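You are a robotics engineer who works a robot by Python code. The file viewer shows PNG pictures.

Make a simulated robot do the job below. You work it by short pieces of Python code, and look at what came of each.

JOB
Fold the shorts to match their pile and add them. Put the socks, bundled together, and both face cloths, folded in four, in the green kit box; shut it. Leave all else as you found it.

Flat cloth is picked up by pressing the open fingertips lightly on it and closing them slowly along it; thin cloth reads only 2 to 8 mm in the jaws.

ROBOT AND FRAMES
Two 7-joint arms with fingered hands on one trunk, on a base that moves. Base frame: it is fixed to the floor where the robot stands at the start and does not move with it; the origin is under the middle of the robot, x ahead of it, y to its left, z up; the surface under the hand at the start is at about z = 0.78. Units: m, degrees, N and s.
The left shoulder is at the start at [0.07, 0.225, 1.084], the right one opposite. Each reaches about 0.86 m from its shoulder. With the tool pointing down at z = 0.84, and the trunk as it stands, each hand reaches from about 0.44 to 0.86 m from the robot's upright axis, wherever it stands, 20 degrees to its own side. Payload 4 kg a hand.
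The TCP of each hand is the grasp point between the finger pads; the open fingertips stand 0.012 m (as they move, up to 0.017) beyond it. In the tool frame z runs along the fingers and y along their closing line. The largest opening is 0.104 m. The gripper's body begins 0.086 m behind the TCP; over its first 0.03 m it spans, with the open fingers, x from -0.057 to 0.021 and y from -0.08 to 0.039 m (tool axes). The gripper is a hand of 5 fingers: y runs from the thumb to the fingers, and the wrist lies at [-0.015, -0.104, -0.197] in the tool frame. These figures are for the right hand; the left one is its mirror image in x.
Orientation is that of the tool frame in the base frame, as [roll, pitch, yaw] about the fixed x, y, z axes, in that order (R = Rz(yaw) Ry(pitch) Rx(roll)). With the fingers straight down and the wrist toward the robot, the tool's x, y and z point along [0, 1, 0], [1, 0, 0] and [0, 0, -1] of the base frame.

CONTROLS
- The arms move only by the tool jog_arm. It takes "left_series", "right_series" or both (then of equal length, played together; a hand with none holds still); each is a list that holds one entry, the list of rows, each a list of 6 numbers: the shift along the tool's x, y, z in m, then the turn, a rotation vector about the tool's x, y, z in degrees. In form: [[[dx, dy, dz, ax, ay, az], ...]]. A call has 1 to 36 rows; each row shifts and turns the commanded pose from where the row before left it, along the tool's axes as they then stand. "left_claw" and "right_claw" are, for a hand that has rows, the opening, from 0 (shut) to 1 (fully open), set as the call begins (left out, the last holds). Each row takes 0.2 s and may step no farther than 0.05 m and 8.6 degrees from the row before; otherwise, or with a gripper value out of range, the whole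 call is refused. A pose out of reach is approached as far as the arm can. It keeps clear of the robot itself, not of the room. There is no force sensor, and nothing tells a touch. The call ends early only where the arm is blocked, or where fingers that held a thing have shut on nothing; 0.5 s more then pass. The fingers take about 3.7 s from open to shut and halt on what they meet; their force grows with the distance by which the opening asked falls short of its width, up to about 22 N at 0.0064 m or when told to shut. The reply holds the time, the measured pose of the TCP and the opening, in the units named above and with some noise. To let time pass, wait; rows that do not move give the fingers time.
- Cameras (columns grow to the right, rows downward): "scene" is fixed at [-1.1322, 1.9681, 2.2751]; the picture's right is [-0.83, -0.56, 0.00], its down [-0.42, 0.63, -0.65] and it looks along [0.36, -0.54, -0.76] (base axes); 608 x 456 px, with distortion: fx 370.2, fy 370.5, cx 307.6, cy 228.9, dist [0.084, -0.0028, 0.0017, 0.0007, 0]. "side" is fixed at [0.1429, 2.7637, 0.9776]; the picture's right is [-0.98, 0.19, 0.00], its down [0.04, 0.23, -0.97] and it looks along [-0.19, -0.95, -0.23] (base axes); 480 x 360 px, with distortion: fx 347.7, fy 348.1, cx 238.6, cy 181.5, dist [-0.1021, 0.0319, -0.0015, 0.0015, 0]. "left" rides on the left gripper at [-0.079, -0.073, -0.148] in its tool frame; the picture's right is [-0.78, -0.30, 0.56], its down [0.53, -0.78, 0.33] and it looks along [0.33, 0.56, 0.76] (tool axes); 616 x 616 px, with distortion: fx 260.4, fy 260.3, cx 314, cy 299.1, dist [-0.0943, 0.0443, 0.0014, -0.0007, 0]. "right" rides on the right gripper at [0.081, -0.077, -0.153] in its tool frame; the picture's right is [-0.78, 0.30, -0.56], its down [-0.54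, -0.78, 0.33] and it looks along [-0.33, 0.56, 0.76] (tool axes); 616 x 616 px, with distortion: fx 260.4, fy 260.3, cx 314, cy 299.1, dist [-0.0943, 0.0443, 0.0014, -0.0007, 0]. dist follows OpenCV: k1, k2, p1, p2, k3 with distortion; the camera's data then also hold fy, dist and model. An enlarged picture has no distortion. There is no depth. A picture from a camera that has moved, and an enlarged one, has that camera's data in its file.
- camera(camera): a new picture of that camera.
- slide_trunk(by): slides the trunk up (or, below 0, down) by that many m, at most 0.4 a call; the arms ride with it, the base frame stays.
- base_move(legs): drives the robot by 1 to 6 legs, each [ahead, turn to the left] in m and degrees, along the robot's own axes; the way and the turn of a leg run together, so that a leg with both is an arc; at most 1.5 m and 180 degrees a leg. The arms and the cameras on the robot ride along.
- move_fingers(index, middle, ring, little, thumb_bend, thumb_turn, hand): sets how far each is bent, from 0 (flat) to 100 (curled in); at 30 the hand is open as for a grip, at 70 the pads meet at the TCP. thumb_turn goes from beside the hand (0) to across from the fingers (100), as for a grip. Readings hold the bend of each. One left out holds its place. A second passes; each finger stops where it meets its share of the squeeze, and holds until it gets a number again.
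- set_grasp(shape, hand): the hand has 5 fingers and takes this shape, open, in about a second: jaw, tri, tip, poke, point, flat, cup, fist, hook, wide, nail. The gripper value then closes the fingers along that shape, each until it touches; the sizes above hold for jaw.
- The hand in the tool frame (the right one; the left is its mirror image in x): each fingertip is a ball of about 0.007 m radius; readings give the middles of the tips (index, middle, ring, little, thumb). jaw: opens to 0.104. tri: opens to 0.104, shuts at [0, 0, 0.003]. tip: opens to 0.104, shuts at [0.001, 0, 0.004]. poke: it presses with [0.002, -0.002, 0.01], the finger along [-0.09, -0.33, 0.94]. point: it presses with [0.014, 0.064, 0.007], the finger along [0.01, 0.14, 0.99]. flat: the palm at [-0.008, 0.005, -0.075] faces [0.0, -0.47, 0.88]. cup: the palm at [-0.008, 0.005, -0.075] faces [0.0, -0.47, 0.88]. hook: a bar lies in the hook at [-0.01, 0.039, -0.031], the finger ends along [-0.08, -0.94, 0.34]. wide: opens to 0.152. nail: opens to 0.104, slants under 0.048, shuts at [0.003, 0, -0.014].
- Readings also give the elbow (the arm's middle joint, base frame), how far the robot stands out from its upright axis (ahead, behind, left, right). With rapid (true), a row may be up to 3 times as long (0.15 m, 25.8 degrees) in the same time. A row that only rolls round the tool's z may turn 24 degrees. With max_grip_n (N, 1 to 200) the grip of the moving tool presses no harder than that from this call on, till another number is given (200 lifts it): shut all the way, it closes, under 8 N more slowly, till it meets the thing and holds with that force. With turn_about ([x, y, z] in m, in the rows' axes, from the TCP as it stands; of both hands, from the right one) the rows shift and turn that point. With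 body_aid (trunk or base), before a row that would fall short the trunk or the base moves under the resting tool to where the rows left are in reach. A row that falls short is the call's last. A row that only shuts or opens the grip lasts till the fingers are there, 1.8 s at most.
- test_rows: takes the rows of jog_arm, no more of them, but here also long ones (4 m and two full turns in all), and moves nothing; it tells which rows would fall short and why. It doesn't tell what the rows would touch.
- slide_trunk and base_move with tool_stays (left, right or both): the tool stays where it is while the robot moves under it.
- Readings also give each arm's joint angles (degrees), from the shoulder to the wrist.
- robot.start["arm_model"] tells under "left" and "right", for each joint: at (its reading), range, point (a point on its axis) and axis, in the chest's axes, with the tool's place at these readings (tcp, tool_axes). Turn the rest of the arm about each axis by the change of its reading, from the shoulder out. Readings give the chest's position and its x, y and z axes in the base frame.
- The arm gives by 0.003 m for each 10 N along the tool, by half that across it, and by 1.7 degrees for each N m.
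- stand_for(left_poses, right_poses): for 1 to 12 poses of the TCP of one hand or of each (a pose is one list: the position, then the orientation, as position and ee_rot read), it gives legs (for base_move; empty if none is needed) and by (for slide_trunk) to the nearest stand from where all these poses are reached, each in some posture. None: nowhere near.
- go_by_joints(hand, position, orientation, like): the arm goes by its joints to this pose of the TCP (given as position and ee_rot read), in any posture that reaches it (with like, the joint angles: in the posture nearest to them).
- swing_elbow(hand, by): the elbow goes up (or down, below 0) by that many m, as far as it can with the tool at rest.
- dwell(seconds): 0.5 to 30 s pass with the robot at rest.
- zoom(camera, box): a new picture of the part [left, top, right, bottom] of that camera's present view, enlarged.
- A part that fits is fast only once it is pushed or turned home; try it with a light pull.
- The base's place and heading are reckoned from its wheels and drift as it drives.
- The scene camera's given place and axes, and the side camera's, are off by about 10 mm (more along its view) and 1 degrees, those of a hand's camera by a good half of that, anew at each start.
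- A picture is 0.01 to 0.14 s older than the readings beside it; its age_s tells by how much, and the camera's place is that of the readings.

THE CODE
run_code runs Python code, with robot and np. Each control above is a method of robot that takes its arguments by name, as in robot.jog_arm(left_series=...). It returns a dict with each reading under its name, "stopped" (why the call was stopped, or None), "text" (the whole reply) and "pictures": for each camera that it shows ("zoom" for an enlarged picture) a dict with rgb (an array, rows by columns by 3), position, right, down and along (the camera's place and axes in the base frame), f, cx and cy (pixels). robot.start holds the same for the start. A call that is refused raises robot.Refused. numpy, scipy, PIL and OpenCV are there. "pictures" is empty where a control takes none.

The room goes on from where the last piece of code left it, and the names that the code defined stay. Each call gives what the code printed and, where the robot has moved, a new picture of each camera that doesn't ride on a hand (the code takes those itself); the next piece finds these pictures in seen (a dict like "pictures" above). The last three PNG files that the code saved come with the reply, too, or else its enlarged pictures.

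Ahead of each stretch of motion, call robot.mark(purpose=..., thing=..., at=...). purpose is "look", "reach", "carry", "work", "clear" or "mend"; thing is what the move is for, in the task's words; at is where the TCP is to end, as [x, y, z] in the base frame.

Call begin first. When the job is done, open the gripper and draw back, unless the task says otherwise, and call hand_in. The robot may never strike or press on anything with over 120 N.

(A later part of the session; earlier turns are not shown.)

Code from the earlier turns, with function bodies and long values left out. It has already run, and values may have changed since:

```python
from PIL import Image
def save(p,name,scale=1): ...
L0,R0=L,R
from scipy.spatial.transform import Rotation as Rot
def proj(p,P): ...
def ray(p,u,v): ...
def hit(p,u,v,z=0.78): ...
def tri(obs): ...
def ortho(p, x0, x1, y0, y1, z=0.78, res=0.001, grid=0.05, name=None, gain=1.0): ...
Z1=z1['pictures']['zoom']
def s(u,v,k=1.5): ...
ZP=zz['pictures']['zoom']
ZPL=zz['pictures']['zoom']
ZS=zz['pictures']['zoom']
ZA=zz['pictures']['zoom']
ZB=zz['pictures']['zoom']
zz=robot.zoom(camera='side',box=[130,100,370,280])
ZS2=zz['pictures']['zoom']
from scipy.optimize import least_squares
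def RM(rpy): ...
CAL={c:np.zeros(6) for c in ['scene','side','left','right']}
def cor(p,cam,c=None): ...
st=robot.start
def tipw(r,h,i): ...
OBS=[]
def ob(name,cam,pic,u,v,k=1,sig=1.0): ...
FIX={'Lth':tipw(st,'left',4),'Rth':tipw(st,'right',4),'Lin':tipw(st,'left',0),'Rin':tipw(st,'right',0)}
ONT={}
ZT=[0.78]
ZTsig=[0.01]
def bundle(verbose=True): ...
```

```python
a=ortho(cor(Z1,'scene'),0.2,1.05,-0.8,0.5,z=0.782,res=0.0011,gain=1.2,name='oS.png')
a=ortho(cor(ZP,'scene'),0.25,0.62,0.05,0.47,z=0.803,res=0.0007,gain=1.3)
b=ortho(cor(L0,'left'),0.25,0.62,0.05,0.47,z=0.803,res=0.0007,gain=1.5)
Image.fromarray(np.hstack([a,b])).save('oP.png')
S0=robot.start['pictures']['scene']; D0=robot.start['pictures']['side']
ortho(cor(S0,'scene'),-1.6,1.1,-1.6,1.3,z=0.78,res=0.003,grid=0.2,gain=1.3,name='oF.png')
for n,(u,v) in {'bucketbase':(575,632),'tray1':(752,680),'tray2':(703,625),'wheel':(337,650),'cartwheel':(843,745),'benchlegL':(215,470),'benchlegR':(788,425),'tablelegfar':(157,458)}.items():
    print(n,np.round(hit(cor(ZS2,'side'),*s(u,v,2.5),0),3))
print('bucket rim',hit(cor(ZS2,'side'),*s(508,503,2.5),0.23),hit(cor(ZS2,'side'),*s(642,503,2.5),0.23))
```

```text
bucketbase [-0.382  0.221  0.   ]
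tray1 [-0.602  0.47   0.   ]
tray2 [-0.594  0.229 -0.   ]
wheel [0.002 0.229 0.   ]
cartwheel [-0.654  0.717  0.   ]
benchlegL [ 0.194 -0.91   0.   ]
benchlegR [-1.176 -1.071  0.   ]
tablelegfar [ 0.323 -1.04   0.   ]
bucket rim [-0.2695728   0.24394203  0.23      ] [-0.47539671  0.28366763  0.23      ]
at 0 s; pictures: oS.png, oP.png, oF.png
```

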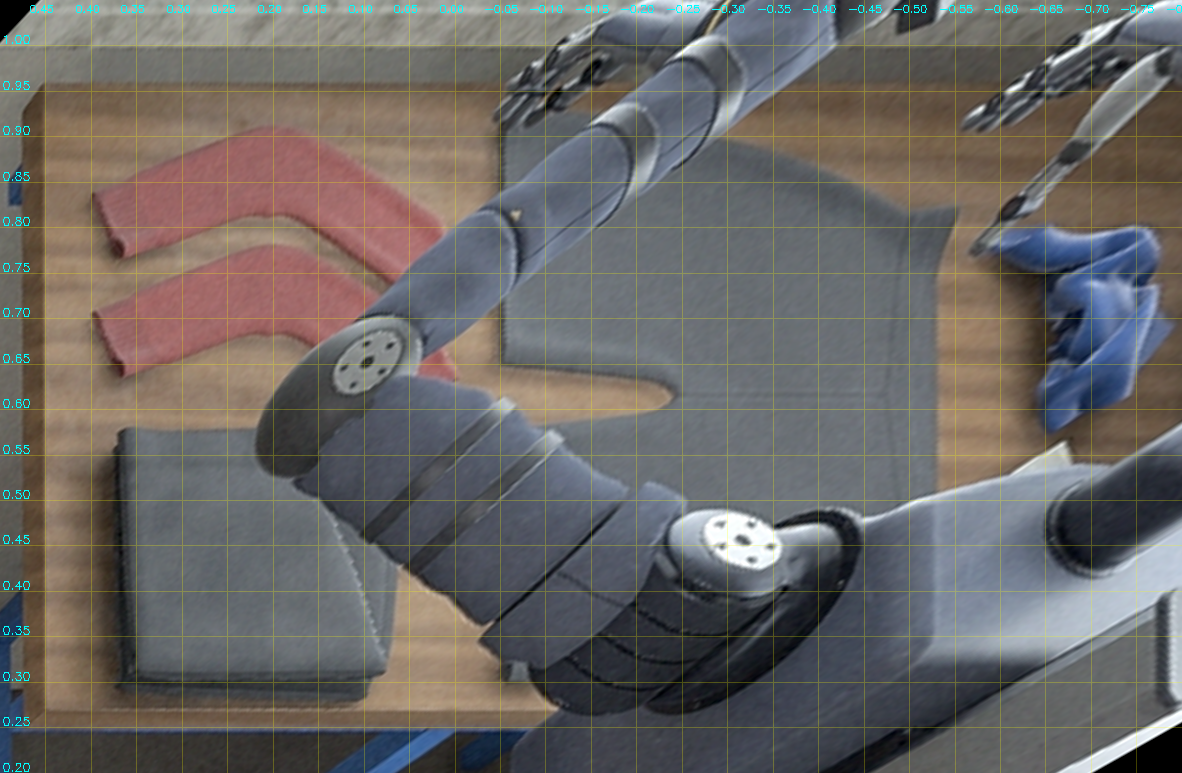

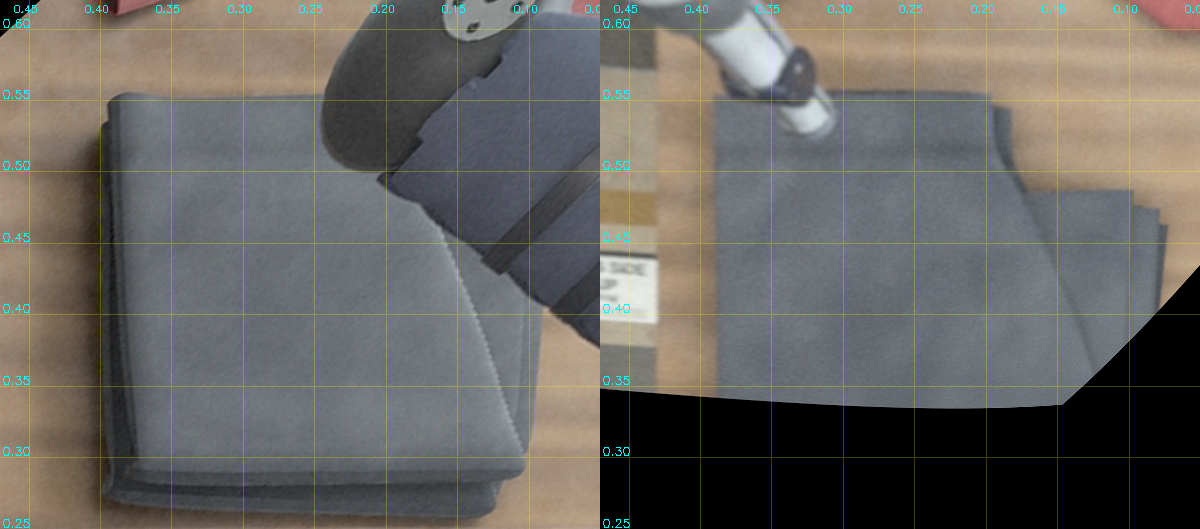

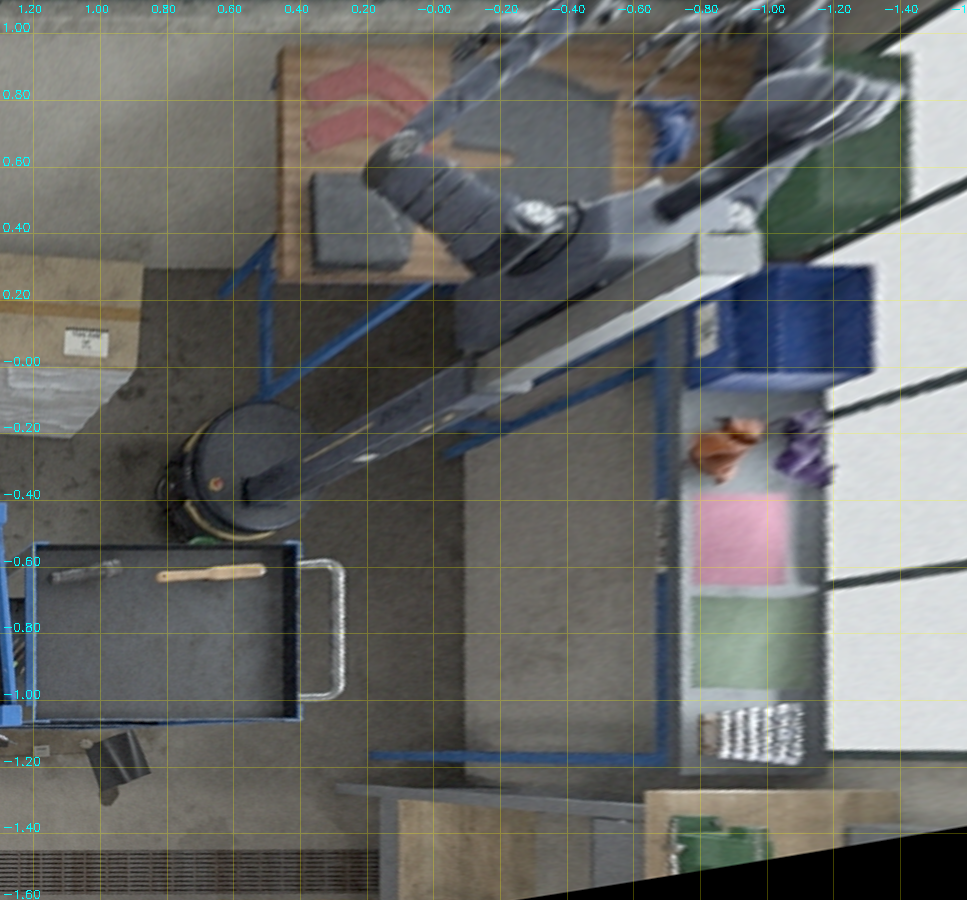

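```python
AM=robot.start['arm_model']
def fk(h,q):
    m=AM[h]; Rr=np.eye(3); t=np.zeros(3); pts=[]; axs=[]
    for i in range(7):
        a=np.asarray(m['axis'][i]);a=a/np.linalg.norm(a);p=np.asarray(m['point'][i])
        pts.append(Rr@p+t); axs.append(Rr@a)
        Ri=Rot.from_rotvec(a*np.radians(q[i]-m['at'][i])).as_matrix()
        t=Rr@(p-Ri@p)+t; Rr=Rr@Ri
    return Rr@np.asarray(m['tcp'])+t, Rr@np.asarray(m['tool_axes']).T, np.array(pts), np.array(axs)
def Rz(d): return Rot.from_euler('z',d,degrees=True).as_matrix()
def Ry(d): return Rot.from_euler('y',d,degrees=True).as_matrix()
def Rx(d): return Rot.from_euler('x',d,degrees=True).as_matrix()
DOWN=np.array([[0,1,0],[1,0,0],[0,0,-1.]])
def ori(yaw=0,pitch=0,roll=0):
    # yaw: heading of thumb->fingers line; pitch>0: fingers point forward; roll about the closing line
    return Rz(yaw)@Rx(roll)@Ry(-pitch)@DOWN
def rpy(R): return Rot.from_matrix(R).as_euler('xyz',degrees=True).tolist()
def ik(h,p,R,base=(0,0,0),cz=1.084,q0=None,it=60):
    B=Rz(base[2]); pc=B.T@(np.asarray(p)-[base[0],base[1],cz]); Rc=B.T@R
    q=np.array(AM[h]['at'] if q0 is None else q0,float); rg=np.array(AM[h]['range']); mid=rg.mean(1); half=(rg[:,1]-rg[:,0])/2
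    for k in range(it):
        t,Rt,P,A=fk(h,q)
        e=np.r_[pc-t,0.3*Rot.from_matrix(Rc@Rt.T).as_rotvec()]
        J=np.vstack([np.cross(A,t-P).T,0.3*A.T])
        Ji=J.T@np.linalg.inv(J@J.T+2e-4*np.eye(6))
        u=(q-mid)/half; g=-0.15*u**5*(k<it-10)
        dq=Ji@e+(np.eye(7)-Ji@J)@g
        dq*=min(1,0.25/(np.abs(dq).max()+1e-9))
        q=np.clip(q+np.degrees(dq),rg[:,0]+2,rg[:,1]-2)
    t,Rt,P,A=fk(h,q)
    err=np.linalg.norm(pc-t)+0.3*np.linalg.norm(Rot.from_matrix(Rc@Rt.T).as_rotvec())
    return q,err,np.min(np.minimum(q-rg[:,0],rg[:,1]-q)),P
np.set_printoptions(precision=4,suppress=True,linewidth=170)
print(fk('left',AM['left']['at'])[:2])
def pose(p,R): return list(map(float,p))+rpy(R)
r=robot.stand_for(left_poses=[pose([.90,-.085,.79],ori(0)),pose([.62,-.085,1.05],ori(0)),pose([.33,-.085,.80],ori(0))],right_poses=[pose([.79,-.505,.79],ori(0)),pose([.62,-.505,.96],ori(0)),pose([.44,-.505,.80],ori(0))])
print(r['text'])
r=robot.stand_for(left_poses=[pose([.90,-.085,.79],ori(0))],right_poses=[pose([.79,-.505,.79],ori(0))]); print(r['text'])
r=robot.stand_for(left_poses=[pose([.33,-.085,.80],ori(0))],right_poses=[pose([.44,-.505,.80],ori(0))]); print(r['text'])
r=robot.stand_for(left_poses=[pose([.30,.36,.82],ori(0))],right_poses=[pose([.30,.12,.82],ori(0))]); print(r['text'])
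```

```text
(array([ 0.5636,  0.2165, -0.0808]), array([[-0.0008,  1.    , -0.0008],
       [ 1.    ,  0.0008, -0.0003],
       [-0.0003, -0.0008, -1.    ]]))
legs: [[0.0, -59.0], [0.4373, 0.0], [0.0, 59.0]]
by: 0.2
legs: [[0.0, -59.0], [0.4373, 0.0], [0.0, 59.0]]
by: 0.0
legs: []
by: 0.0
legs: []
by: 0.1
at 0 s; pictures: scene, side
```

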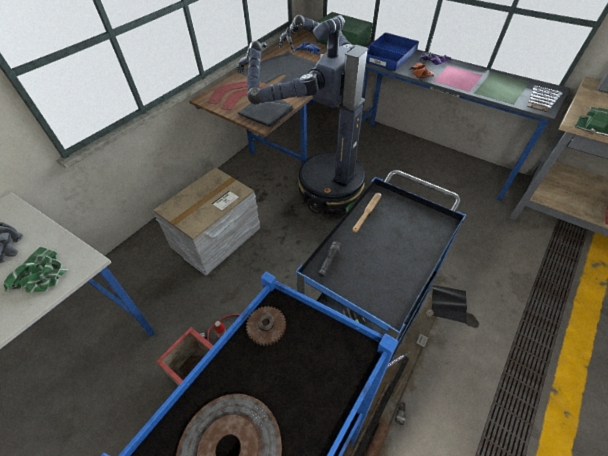

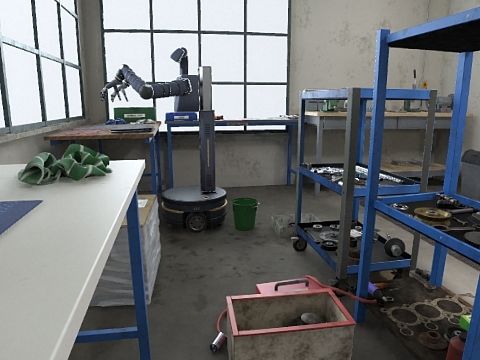

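```python
zz=robot.zoom(camera='side',box=[150,35,250,135]); save(zz['pictures']['zoom'],'z3.png',2); ZS3=zz['pictures']['zoom']
def hity(p,u,v,y):
    d=ray(p,u,v); o=np.asarray(p['position']); return o+d*(y-o[1])/d[1]
for uv in [(812,288),(950,290),(822,78)]: print(hity(cor(ZS,'side'),*s(*uv,2),0.1))
for uv in [(352,55),(428,55),(163,490),(485,480)]: print(hity(cor(ZS2,'side'),*s(*uv,2.5),0.05))
def chk(h,p,R,base,cz):
    q,e,m,P=ik(h,p,R,base,cz)
    return '%s e%.3f m%3.0f el%3.0f w(%.2f %.2f %.2f)'%(h[0],e,m,q[3],*P[5])
for hd,d in [(-25,.22),(-30,.22),(-35,.22),(-35,.26),(-45,.26),(-45,.3)]:
    b=(d*np.cos(np.radians(hd)),d*np.sin(np.radians(hd)),hd)
    for cz in (1.084,1.18):
        print(hd,d,cz,chk('left',[.90,-.085,.79],ori(0),b,cz),'|',chk('right',[.79,-.505,.79],ori(0),b,cz))
for hd in (-25,-35):
  for d in (0,0.1):
    b=(d*np.cos(np.radians(hd)),d*np.sin(np.radians(hd)),hd)
    for cz in (1.084,1.18,1.28):
        print('near',hd,d,cz,chk('left',[.32,-.085,.80],ori(0),b,cz),'|',chk('right',[.43,-.505,.80],ori(0),b,cz))
```

```text
[0.1323 0.1    0.9084]
[-0.0458  0.1     0.9046]
[0.1086 0.1    1.1693]
[-0.0593  0.05    0.9138]
[-0.1785  0.05    0.913 ]
[0.2644 0.05   0.2258]
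[-0.2625  0.05    0.2148]
-25 0.22 1.084 l e0.000 m 38 el 92 w(0.53 0.27 -0.10) | r e0.000 m 12 el 65 w(0.62 -0.18 -0.10)
-25 0.22 1.18 l e0.000 m 47 el 84 w(0.53 0.27 -0.19) | r e0.000 m 10 el 55 w(0.62 -0.18 -0.19)
-30 0.22 1.084 l e0.000 m 40 el 96 w(0.50 0.34 -0.10) | r e0.000 m  8 el 56 w(0.63 -0.11 -0.10)
-30 0.22 1.18 l e0.000 m 49 el 88 w(0.50 0.34 -0.19) | r e0.000 m  2 el 45 w(0.63 -0.11 -0.19)
-35 0.22 1.084 l e0.000 m 43 el 98 w(0.47 0.40 -0.10) | r e0.005 m  2 el 44 w(0.64 -0.03 -0.10)
-35 0.22 1.18 l e0.000 m 53 el 91 w(0.47 0.40 -0.19) | r e0.073 m  2 el 27 w(0.64 -0.03 -0.19)
-35 0.26 1.084 l e0.000 m 37 el107 w(0.43 0.40 -0.10) | r e0.000 m 17 el 61 w(0.60 -0.03 -0.10)
-35 0.26 1.18 l e0.000 m 45 el 99 w(0.43 0.40 -0.19) | r e0.000 m 14 el 51 w(0.60 -0.03 -0.19)
-45 0.26 1.084 l e0.000 m 37 el107 w(0.35 0.51 -0.10) | r e0.040 m  2 el 27 w(0.59 0.12 -0.10)
-45 0.26 1.18 l e0.000 m 45 el 99 w(0.35 0.51 -0.19) | r e0.210 m  2 el  9 w(0.61 0.05 -0.20)
-45 0.3 1.084 l e0.000 m 31 el113 w(0.31 0.51 -0.10) | r e0.000 m 11 el 49 w(0.55 0.12 -0.10)
-45 0.3 1.18 l e0.000 m 39 el105 w(0.31 0.51 -0.19) | r e0.000 m  6 el 35 w(0.55 0.12 -0.19)
near -25 0 1.084 l e0.000 m  6 el138 w(0.22 0.03 -0.09) | r e0.000 m  8 el 94 w(0.51 -0.33 -0.09)
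near -25 0 1.18 l e0.022 m  2 el129 w(0.22 0.03 -0.18) | r e0.000 m 11 el 87 w(0.51 -0.33 -0.18)
near -25 0 1.28 l e0.000 m 15 el115 w(0.22 0.03 -0.28) | r e0.000 m 19 el 73 w(0.51 -0.33 -0.28)
near -25 0.1 1.084 l e0.057 m  2 el142 w(0.14 0.01 -0.09) | r e0.000 m 18 el116 w(0.41 -0.33 -0.09)
near -25 0.1 1.18 l e0.000 m  7 el137 w(0.12 0.03 -0.18) | r e0.000 m 25 el109 w(0.41 -0.33 -0.18)
near -25 0.1 1.28 l e0.000 m 21 el121 w(0.12 0.03 -0.28) | r e0.000 m 22 el 96 w(0.41 -0.33 -0.28)
near -35 0 1.084 l e0.029 m  2 el142 w(0.23 0.06 -0.09) | r e0.000 m  3 el 84 w(0.56 -0.24 -0.09)
near -35 0 1.18 l e0.030 m  2 el135 w(0.22 0.07 -0.18) | r e0.000 m  3 el 76 w(0.56 -0.24 -0.18)
near -35 0 1.28 l e0.000 m 13 el120 w(0.22 0.07 -0.28) | r e0.043 m  2 el 62 w(0.56 -0.24 -0.28)
near -35 0.1 1.084 l e0.117 m  2 el142 w(0.16 0.02 -0.11) | r e0.000 m 21 el109 w(0.46 -0.24 -0.09)
near -35 0.1 1.18 l e0.001 m  2 el142 w(0.12 0.07 -0.18) | r e0.000 m 27 el102 w(0.46 -0.24 -0.18)
near -35 0.1 1.28 l e0.000 m 18 el126 w(0.12 0.07 -0.28) | r e0.000 m 26 el 89 w(0.46 -0.24 -0.28)
at 0 s; pictures: z3.png
```

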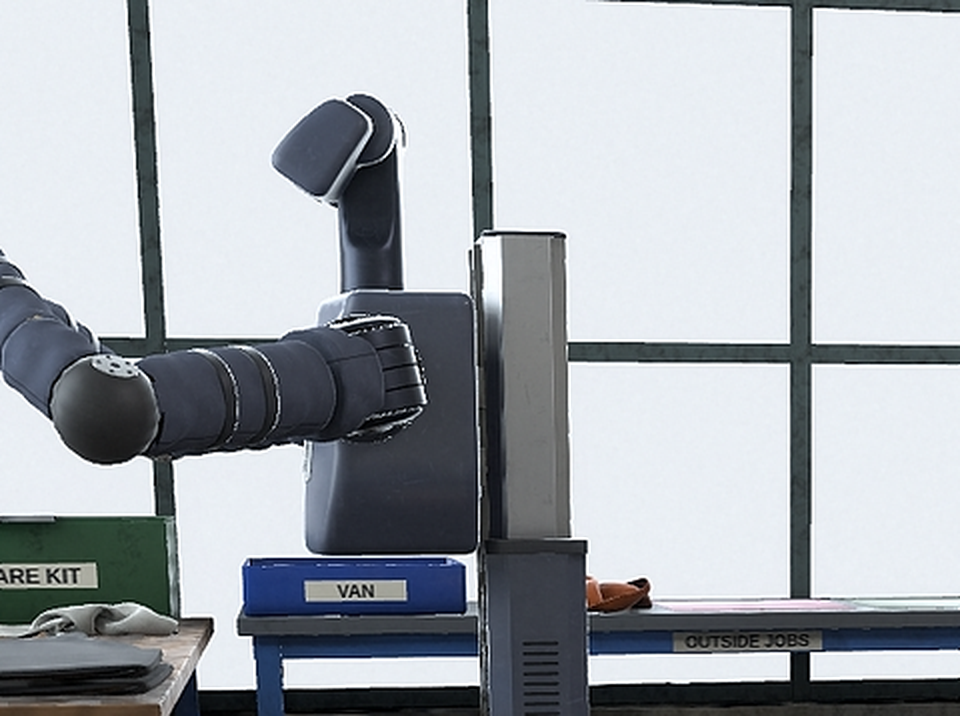

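```python
from scipy.interpolate import PchipInterpolator
from scipy.spatial.transform import Slerp
ST={'r':robot.start}; CMD={}
def sync(r,hands=('left','right')):
    ST['r']=r
    for h in hands: CMD[h]=(np.array(r[h+'_position'],float),RM(r[h+'_ee_rot']))
sync(robot.start)
def show(r=None,tips=False):
    r=r or ST['r']
    print('t',r['clock'],'stopped',r['stopped'],'base',r['robot x, y, heading'],'chest z',r['chest position'][2])
    for h in ('left','right'):
        print(' ',h,r[h+'_position'],r[h+'_ee_rot'],'w',r[h+'_width'],'dev',np.round((np.array(r[h+'_position'])-CMD[h][0])*1000,1),'q',r[h+'_joint angles'])
        if tips: print('    ',r[h+'_bend'],r[h+'_fingertips'])
def torows(h,poses):
    p,R=CMD[h]; rows=[]
    for p2,R2 in poses:
        rows.append([float(v) for v in np.r_[R.T@(np.asarray(p2)-p),np.degrees(Rot.from_matrix(R.T@R2).as_rotvec())]]); p,R=np.asarray(p2,float),R2
    return rows
def curve(h,wps):
    P=np.array([CMD[h][0]]+[np.asarray(w[0],float) for w in wps]); Rs=[CMD[h][1]]
    for w in wps: Rs.append(Rs[-1] if w[1] is None else w[1])
    return P,Rot.from_matrix(np.array(Rs))
def plan(left=None,right=None,step=0.04,rstep=7.,n=None,ease=True):
    H={h:w for h,w in (('left',left),('right',right)) if w}
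    C={h:curve(h,w) for h,w in H.items()}
    def seg(h):
        P,Rs=C[h]; return np.maximum(np.maximum(np.linalg.norm(np.diff(P,axis=0),axis=1)/step,np.degrees((Rs[:-1].inv()*Rs[1:]).magnitude())/rstep),1e-3)
    S={h:seg(h) for h in H}
    if len(H)==2 and len(S['left'])==len(S['right']):
        m=np.maximum(S['left'],S['right']); S={h:m for h in H}
    N=n or max(2,int(np.ceil(max(v.sum() for v in S.values())*(1.15 if ease else 1))))
    while True:
        u=np.arange(1,N+1)/N
        if ease and N>3:
            w=np.ones(N); w[0]=w[-1]=0.5; u=np.cumsum(w)/w.sum()
        out={}
        for h in H:
            T=np.r_[0,np.cumsum(S[h])]; T/=T[-1]; uu=np.clip(u,0,1)
            P,Rs=C[h]; out[h]=list(zip(PchipInterpolator(T,P)(uu),Slerp(T,Rs)(uu).as_matrix()))
        ok=all(np.linalg.norm(r[:3])<=0.0495 and np.linalg.norm(r[3:])<=8.5 for h in H for r in torows(h,out[h]))
        if ok: return out
        N+=1
def play(out,lc=None,rc=None,test=False,quiet=False,**kw):
    N=len(next(iter(out.values())))
    if test:
        k=max(1,int(np.ceil(N/36)))
        a={h+'_series':[torows(h,out[h][::-1][::k][::-1])] for h in out}
        t=robot.test_rows(**a)['text']; print(t); return t
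    for i in range(0,N,36):
        a={h+'_series':[torows(h,out[h][i:i+36])] for h in out}
        if lc is not None: a['left_claw']=float(lc)
        if rc is not None: a['right_claw']=float(rc)
        r=robot.jog_arm(**a,**kw); ST['r']=r
        for h in out: CMD[h]=(np.array(out[h][i:i+36][-1][0],float),out[h][i:i+36][-1][1])
        if r['stopped']:
            print('STOPPED',r['text']); sync(r,list(out)); break
    if not quiet: show(r)
    return r
def move(left=None,right=None,lc=None,rc=None,test=False,quiet=False,kw={},**k):
    return play(plan(left,right,**k),lc,rc,test,quiet,**kw)
def drive(legs,**k):
    r=robot.base_move(legs=legs,**k); sync(r); show(r); return r
def trunk(by,**k):
    r=robot.slide_trunk(by=by,**k); sync(r); show(r); return r
def cam(c):
    return robot.camera(camera=c)['pictures'][c]
def zoom(c,box): return robot.zoom(camera=c,box=[int(b) for b in box])['pictures']['zoom']
def zoomat(c,P,half=50):
    p=cor(S0 if c=='scene' else D0,c); u,v=proj(p,P)
    W,Hh=(608,456) if c=='scene' else (480,360)
    l=int(np.clip(u-half,0,W-2*half)); t=int(np.clip(v-half*.75,0,Hh-1.5*half))
    return zoom(c,[l,t,l+2*half,t+int(1.5*half)])
robot.mark(purpose='reach',thing='shorts',at=[0.74,-0.49,1.0])
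r=drive([[0,-58],[0.32,0],[0,58]])
print(r['text'])
L1=cam('left');R1=cam('right'); save(L1,'L.png',1.5); save(R1,'R.png',1.5)
```

```text
t 6.3 stopped stopped in leg 2: the robot was blocked (the scanner: something stands in the base's way); the commanded pose is now the measured one base [0.0284, -0.0449, -57.6] chest z 1.084
  left [0.5149, -0.4021, 1.0028] [-179.9, 0.0, 32.7] w 0.1038 dev [0. 0. 0.] q [77.2, 46.0, -51.4, 108.5, 58.9, -98.2, 48.7]
  right [0.151, -0.6415, 0.9954] [-179.9, 0.0, 32.7] w 0.1038 dev [0. 0. 0.] q [80.2, 48.0, -57.1, 107.7, -119.3, 94.0, -130.3]
clock: 6.3
left_position: [0.5149, -0.4021, 1.0028]
left_ee_rot: [-179.9, 0.0, 32.7]
left_width: 0.1038
left_shape: jaw
left_bend: [30.0, 30.0, 30.0, 30.0, 30.0, 97.0]
left_fingertips: [[-0.0066, 0.0572, 0.0033], [0.0111, 0.0593, 0.004], [0.0278, 0.0604, -0.0003], [0.0428, 0.0569, -0.0182], [0.0005, -0.0598, 0.0017]]
left_joint angles: [77.2, 46.0, -51.4, 108.5, 58.9, -98.2, 48.7]
left_elbow: [0.574, -0.059, 1.043]
right_position: [0.151, -0.6415, 0.9954]
right_ee_rot: [-179.9, 0.0, 32.7]
right_width: 0.1038
right_shape: jaw
right_bend: [30.0, 30.0, 30.0, 30.0, 30.0, 97.0]
right_fingertips: [[0.0058, 0.0584, 0.0027], [-0.0107, 0.0589, 0.0039], [-0.0279, 0.0585, 0.0004], [-0.0436, 0.0565, -0.0192], [-0.0004, -0.0591, 0.002]]
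right_joint angles: [80.2, 48.0, -57.1, 107.7, -119.3, 94.0, -130.3]
right_elbow: [-0.196, -0.545, 1.055]
trunk travel left (down, up): [-0.579, 0.361]
robot x, y, heading: [0.0284, -0.0449, -57.6]
stands out: [0.65, 0.27, 0.53, 0.54]
chest position: [0.0284, -0.0439, 1.084]
chest axes: [[0.5393, -0.8421, -0.0002], [0.8421, 0.5393, 0.0], [0.0001, -0.0001, 1.0]]
stopped in leg 2: the robot was blocked (the scanner: something stands in the base's way); the commanded pose is now the measured one
at 6 s; pictures: scene, side, L.png, R.png
```

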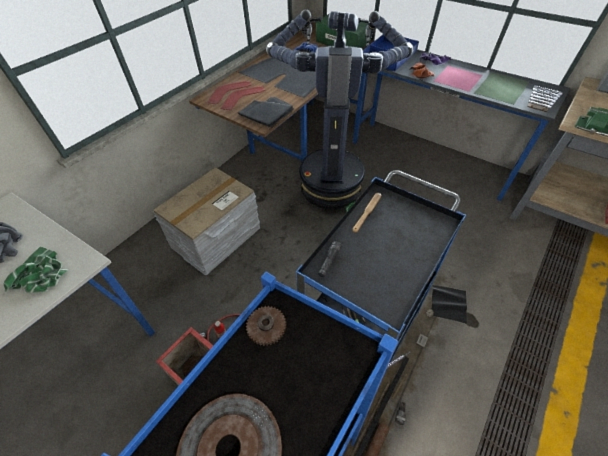

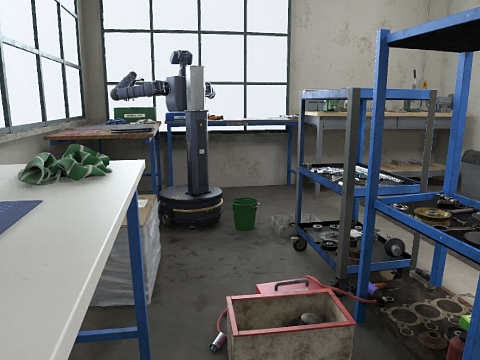

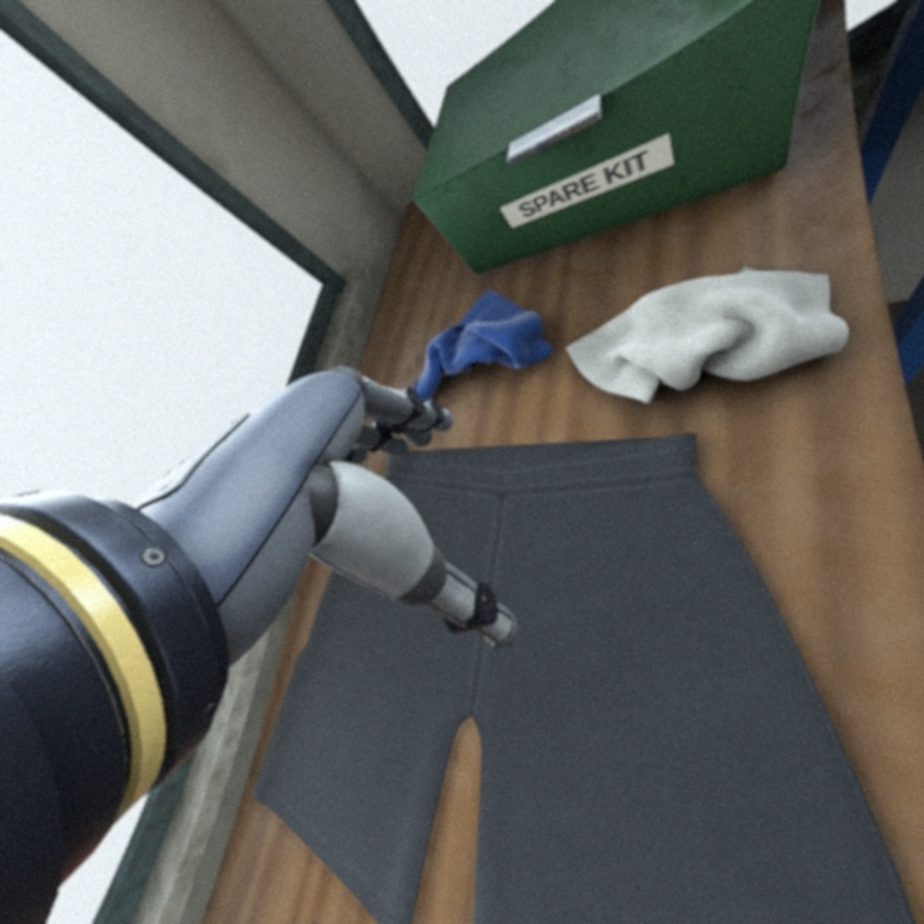

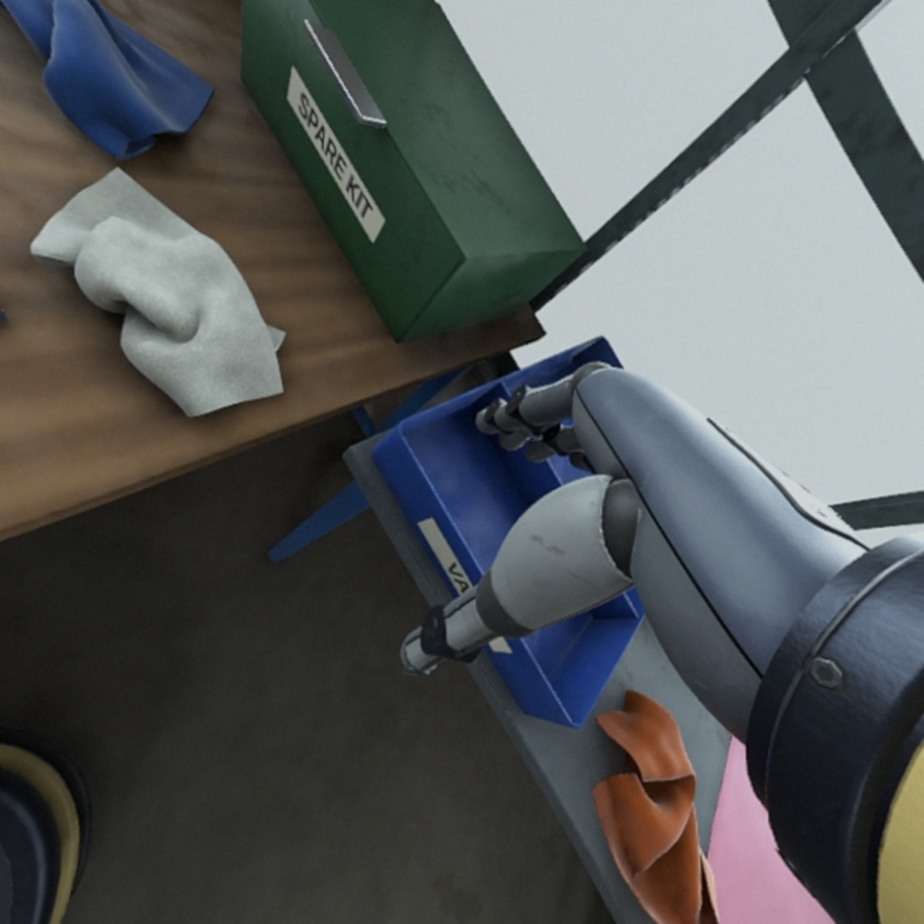

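```python
save(zoom('scene',[230,90,390,210]),'z1.png',1.8)
save(zoom('side',[90,110,250,230]),'z2.png',2)
SA=zoom('scene',[190,15,350,135]); save(SA,'z3.png',2)
```

```text
at 6 s; pictures: z1.png, z2.png, z3.png
```

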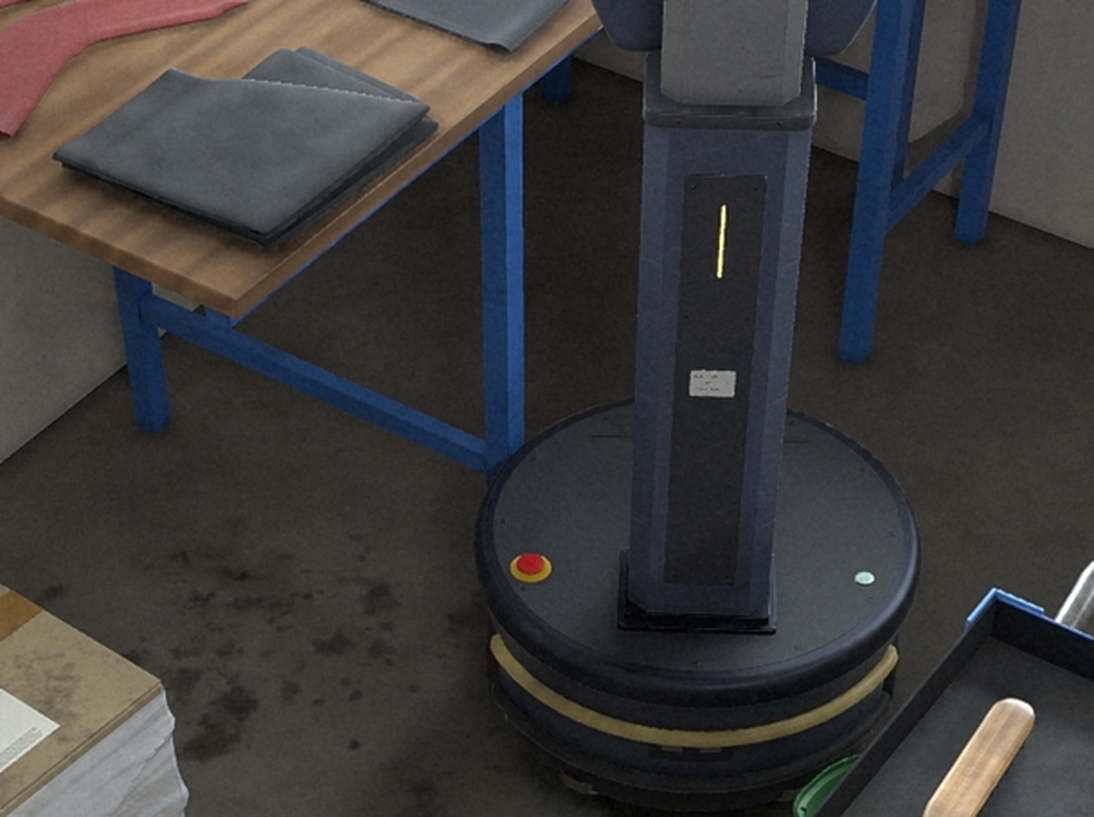

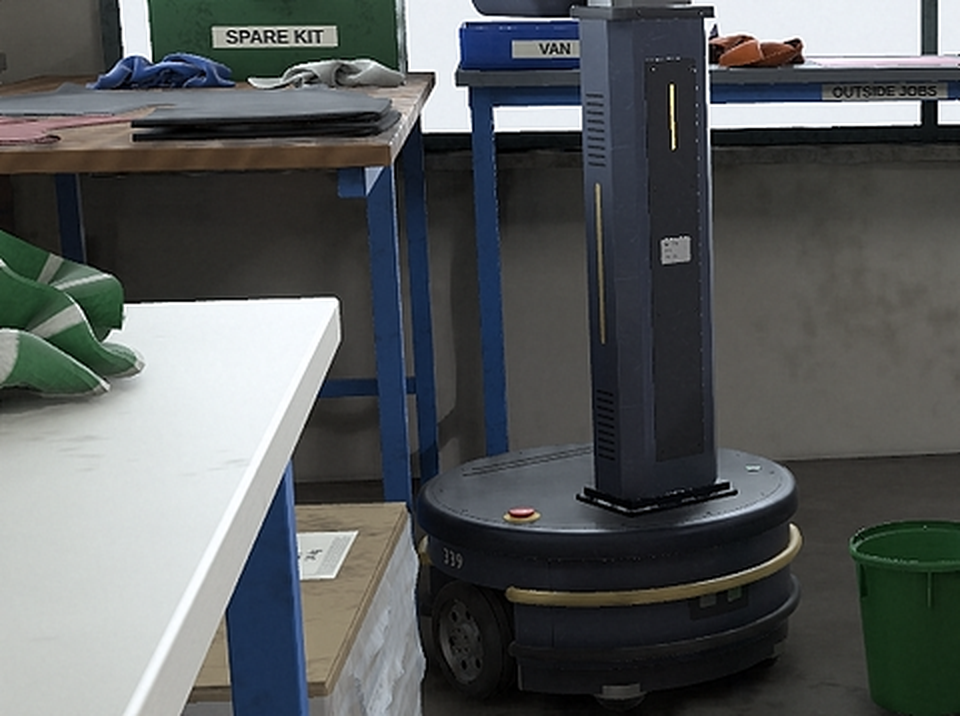

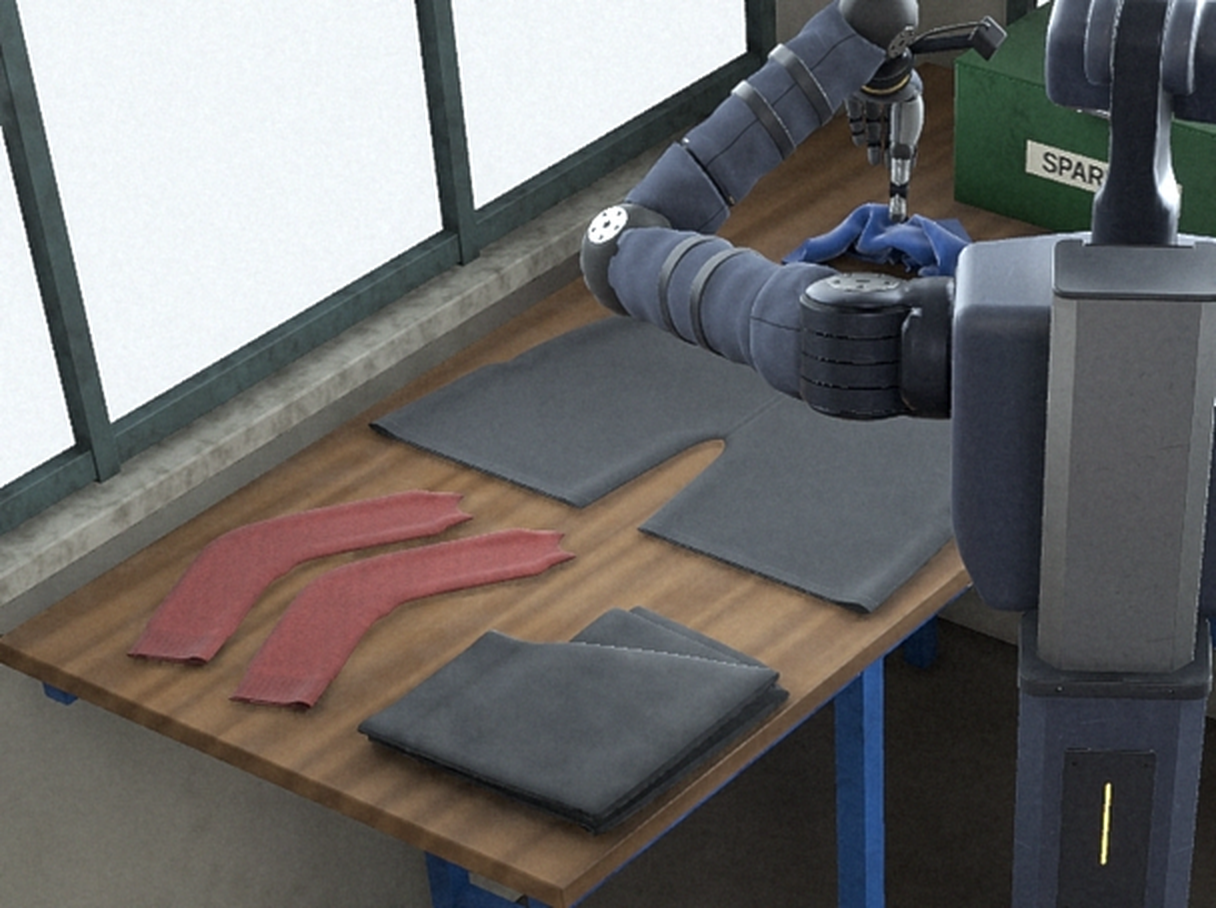

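```python
Q1=zoom('scene',[230,90,390,210]); Q2=zoom('side',[90,110,250,230])
def hitx(p,u,v,x):
    d=ray(p,u,v); o=np.asarray(p['position']); return o+d*(x-o[0])/d[0]
print('far leg foot',hit(cor(Q1,'scene'),*s(153,425,1.8),0))
for x in (0.3,0.32,0.34): print('near leg',hitx(cor(Q1,'scene'),*s(503,300,1.8),x), hitx(cor(Q2,'side'),*s(392,400,2),x))
print('bench leg foot',hit(cor(Q1,'scene'),*s(853,355,1.8),0),'other',hit(cor(Q1,'scene'),*s(557,95,1.8),0),hit(cor(Q1,'scene'),*s(968,236,1.8),0))
for n,u,v in [('hemFO',369,425),('hemFI',580,507),('hemNI',639,529),('crotch',722,439),('t1',464,495),('t2',473,517),('t3',563,533),('t4',575,556),('tNL',564,878),('hemNO',868,611)]: ob(n,'scene',SA,u,v,2,1.2)
ONT['hemNO']=0.005
# left and right views after the turn
for n,u,v in [('hemFO',255,797),('crotch',471,716),('waistN',696,434),('boxBFL',476,272),('boxBFR',786,168),('boxTFL',413,199),('tabL',507,162),('tabR',601,116),('wh1',567,348),('wh2',647,403),('wh3',829,275),('wh4',745,267),('labBL',512,227),('labBR',674,163)]: ob(n,'left',L1,u,v,1.5,1.3)
for n,u,v in [('boxBFR',399,341),('boxTFR',466,258),('boxTBR',586,245),('tabL',304,23),('tabR',361,123),('wh1',118,168),('wh2',31,249),('wh3',282,393),('wh4',286,333),('labBL',287,99),('labBR',373,242)]: ob(n,'right',R1,u,v,1.5,1.3)
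ob('waistN','right',R0,555,850,1.5); ONT['waistN']=0.004; ONT['boxBFL']=0; ONT['boxBFR']=0
ob('boxBFL','scene',ZB,569,340,2,1.5); ob('boxTFL','side',ZS,455,263,2,1.5)
PTS=bundle()
```

```text
far leg foot [ 0.9168 -0.054   0.    ]
near leg [ 0.3    -0.0361  0.4749] [0.3    0.2514 0.4485]
near leg [ 0.32   -0.0641  0.4497] [ 0.32   -0.0677  0.3815]
near leg [ 0.34   -0.0922  0.4246] [ 0.34   -0.3868  0.3145]
bench leg foot [ 0.1885 -0.7432  0.    ] other [ 0.9166 -1.0575  0.    ] [ 0.1901 -1.0916  0.    ]
scene [ 0.0018 -0.0083  0.0727] [-0.51 -0.89 -0.54]
side [ 0.0017 -0.0049  0.0482] [ 0.65 -0.87  0.15]
left [ 0.0018  0.0039 -0.0179] [ 0.32  1.2  -0.29]
right [0.0036 0.0039 0.0071] [ 0.08 -0.47  0.28]
table 0.7837013315726101
boxBFL [ 0.7262 -0.8211  0.784 ]
boxBFR [ 0.3368 -0.8224  0.7845]
boxTBR [ 0.3408 -1.0653  0.9327]
boxTFL [ 0.7244 -0.8092  0.936 ]
boxTFR [ 0.3336 -0.8193  0.9344]
crotch [ 0.6131 -0.2373  0.7883]
cuffFn [0.7602 0.3569 0.7885]
cuffNn [0.6306 0.3574 0.7889]
hemFI [ 0.648  -0.0543  0.7875]
hemFO [ 0.9197 -0.0522  0.7906]
hemNI [ 0.5781 -0.0534  0.7871]
hemNO [ 0.307  -0.0558  0.7887]
labBL [ 0.6295 -0.8114  0.8426]
labBR [ 0.4329 -0.8139  0.8444]
pileFL [0.5538 0.3788 0.807 ]
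t1 [ 0.7613 -0.007   0.7873]
t2 [0.7251 0.0194 0.7877]
t3 [ 0.6341 -0.0064  0.7861]
t4 [0.5978 0.0193 0.7873]
tFL [0.9562 0.4349 0.7832]
tNL [0.2756 0.4365 0.7831]
tabL [ 0.5838 -0.7902  0.9354]
tabR [ 0.4838 -0.7919  0.9337]
waistN [ 0.4215 -0.5244  0.7884]
wh1 [ 0.5527 -0.6314  0.8031]
wh2 [ 0.4642 -0.552   0.8086]
wh3 [ 0.3164 -0.6681  0.7918]
wh4 [ 0.3757 -0.7001  0.7908]
[('hemFO', 'left', [-0.3, 1.4]), ('Lth', 'left', [-2.3, 3.5]), ('boxTBR', 'scene', [-2.2, -0.1]), ('Rth', 'side', [2.1, 0.9]), ('boxTBR', 'side', [-2.5, 0.2]), ('hemFO', 'scene', [1.5, 1.4]), ('tNL', 'scene', [-0.5, 5.5]), ('hemFO', 'left', [-1.3, -5.6]), ('boxBFR', 'right', [0.2, 2.1]), ('boxTBR', 'right', [2.2, 2.1])]
at 6 s; pictures: 025_zoom.png, 026_zoom.png
```

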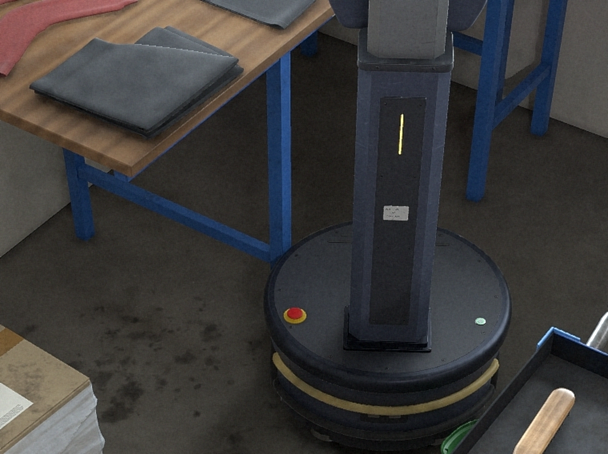

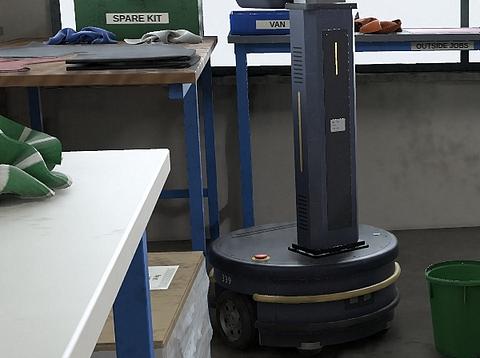

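```python
robot.mark(purpose='reach',thing='shorts',at=[0.73,-0.61,1.0])
r=drive([[0,-37.4],[0.22,0],[0.19,95],[0.035,0]])
L2=cam('left');R2=cam('right'); save(L2,'L.png',1.5); save(R2,'R.png',1.5)
```

```text
t 11.3 stopped stopped in leg 1: the robot was blocked (the scanner: something stands in the base's way); the commanded pose is now the measured one base [0.0274, -0.0411, -72.7] chest z 1.084
  left [0.4041, -0.5171, 1.0028] [-179.9, 0.0, 17.5] w 0.1038 dev [0. 0. 0.] q [77.2, 46.0, -51.4, 108.5, 58.9, -98.2, 48.7]
  right [-0.0098, -0.6527, 0.9954] [-179.9, 0.0, 17.5] w 0.1038 dev [0. 0. 0.] q [80.2, 48.0, -57.1, 107.7, -119.3, 94.0, -130.3]
at 11 s; pictures: scene, side, L.png, R.png
```

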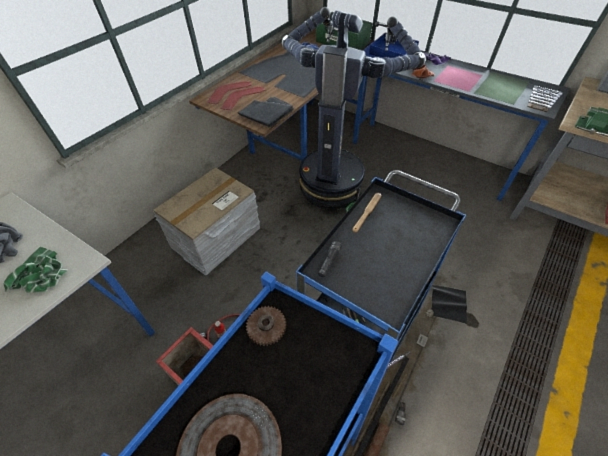

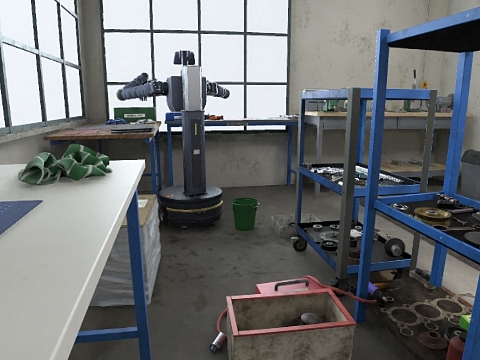

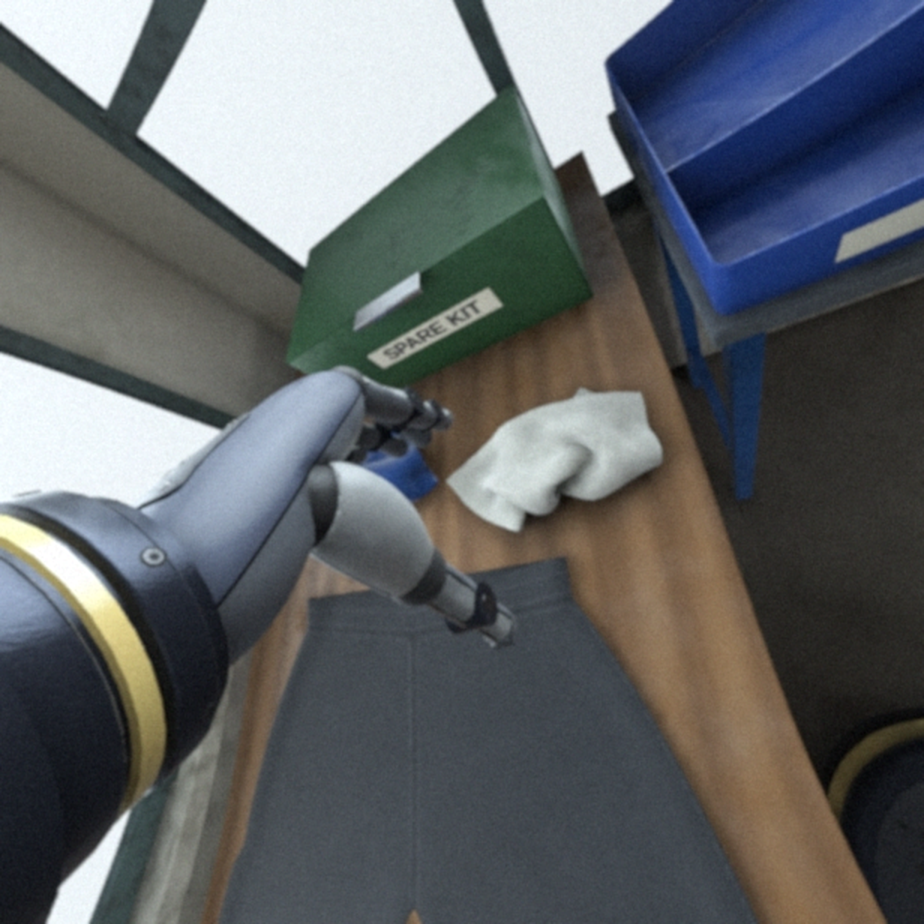

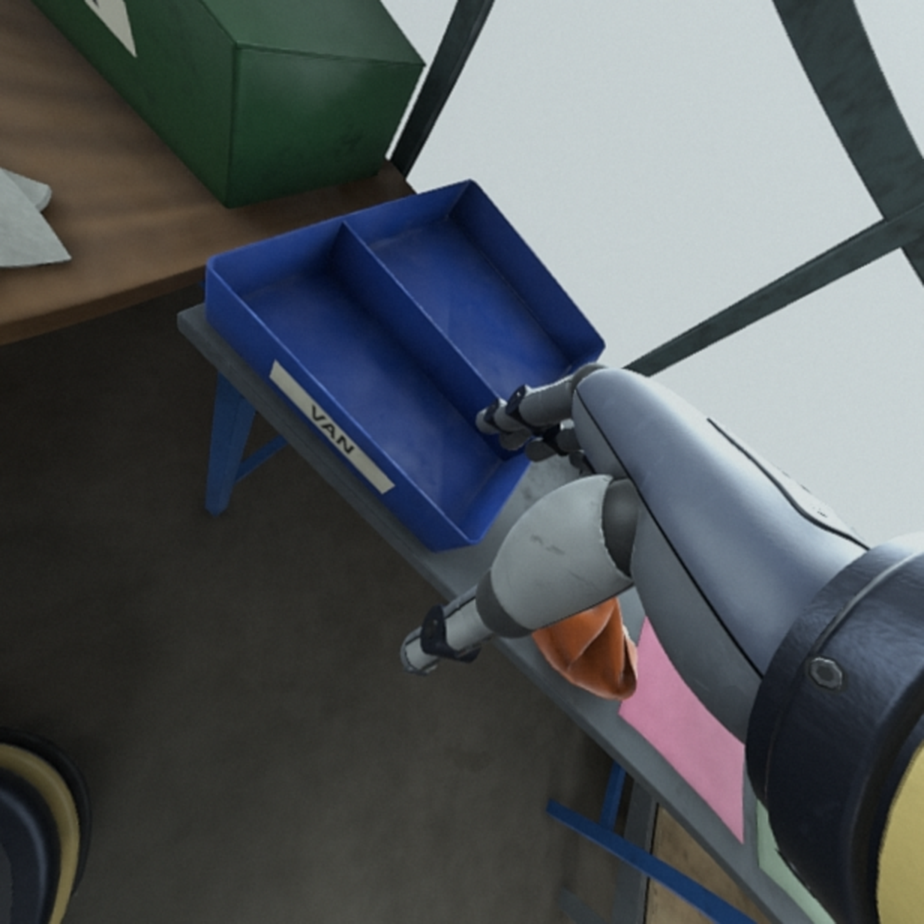

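```python
robot.mark(purpose='mend',thing='way round the table leg to the shorts',at=[0.73,-0.61,1.0])
r=drive([[-0.08,0],[0,-25],[0.31,0],[0.18,97.7],[0.09,0]])
L3=cam('left');R3=cam('right'); save(L3,'L.png',1.5); save(R3,'R.png',1.5)
```

```text
t 15.8 stopped stopped in leg 3: the robot was blocked (the scanner: something stands in the base's way); the commanded pose is now the measured one base [0.0001, 0.0264, -97.2] chest z 1.084
  left [0.1465, -0.5606, 1.0027] [-179.9, 0.0, -7.1] w 0.1038 dev [0. 0. 0.] q [77.2, 46.0, -51.4, 108.4, 58.9, -98.2, 48.7]
  right [-0.2858, -0.5114, 0.9954] [-179.9, 0.0, -7.2] w 0.1038 dev [0. 0. 0.] q [80.2, 48.0, -57.1, 107.7, -119.3, 94.0, -130.3]
at 16 s; pictures: scene, side, L.png, R.png
```

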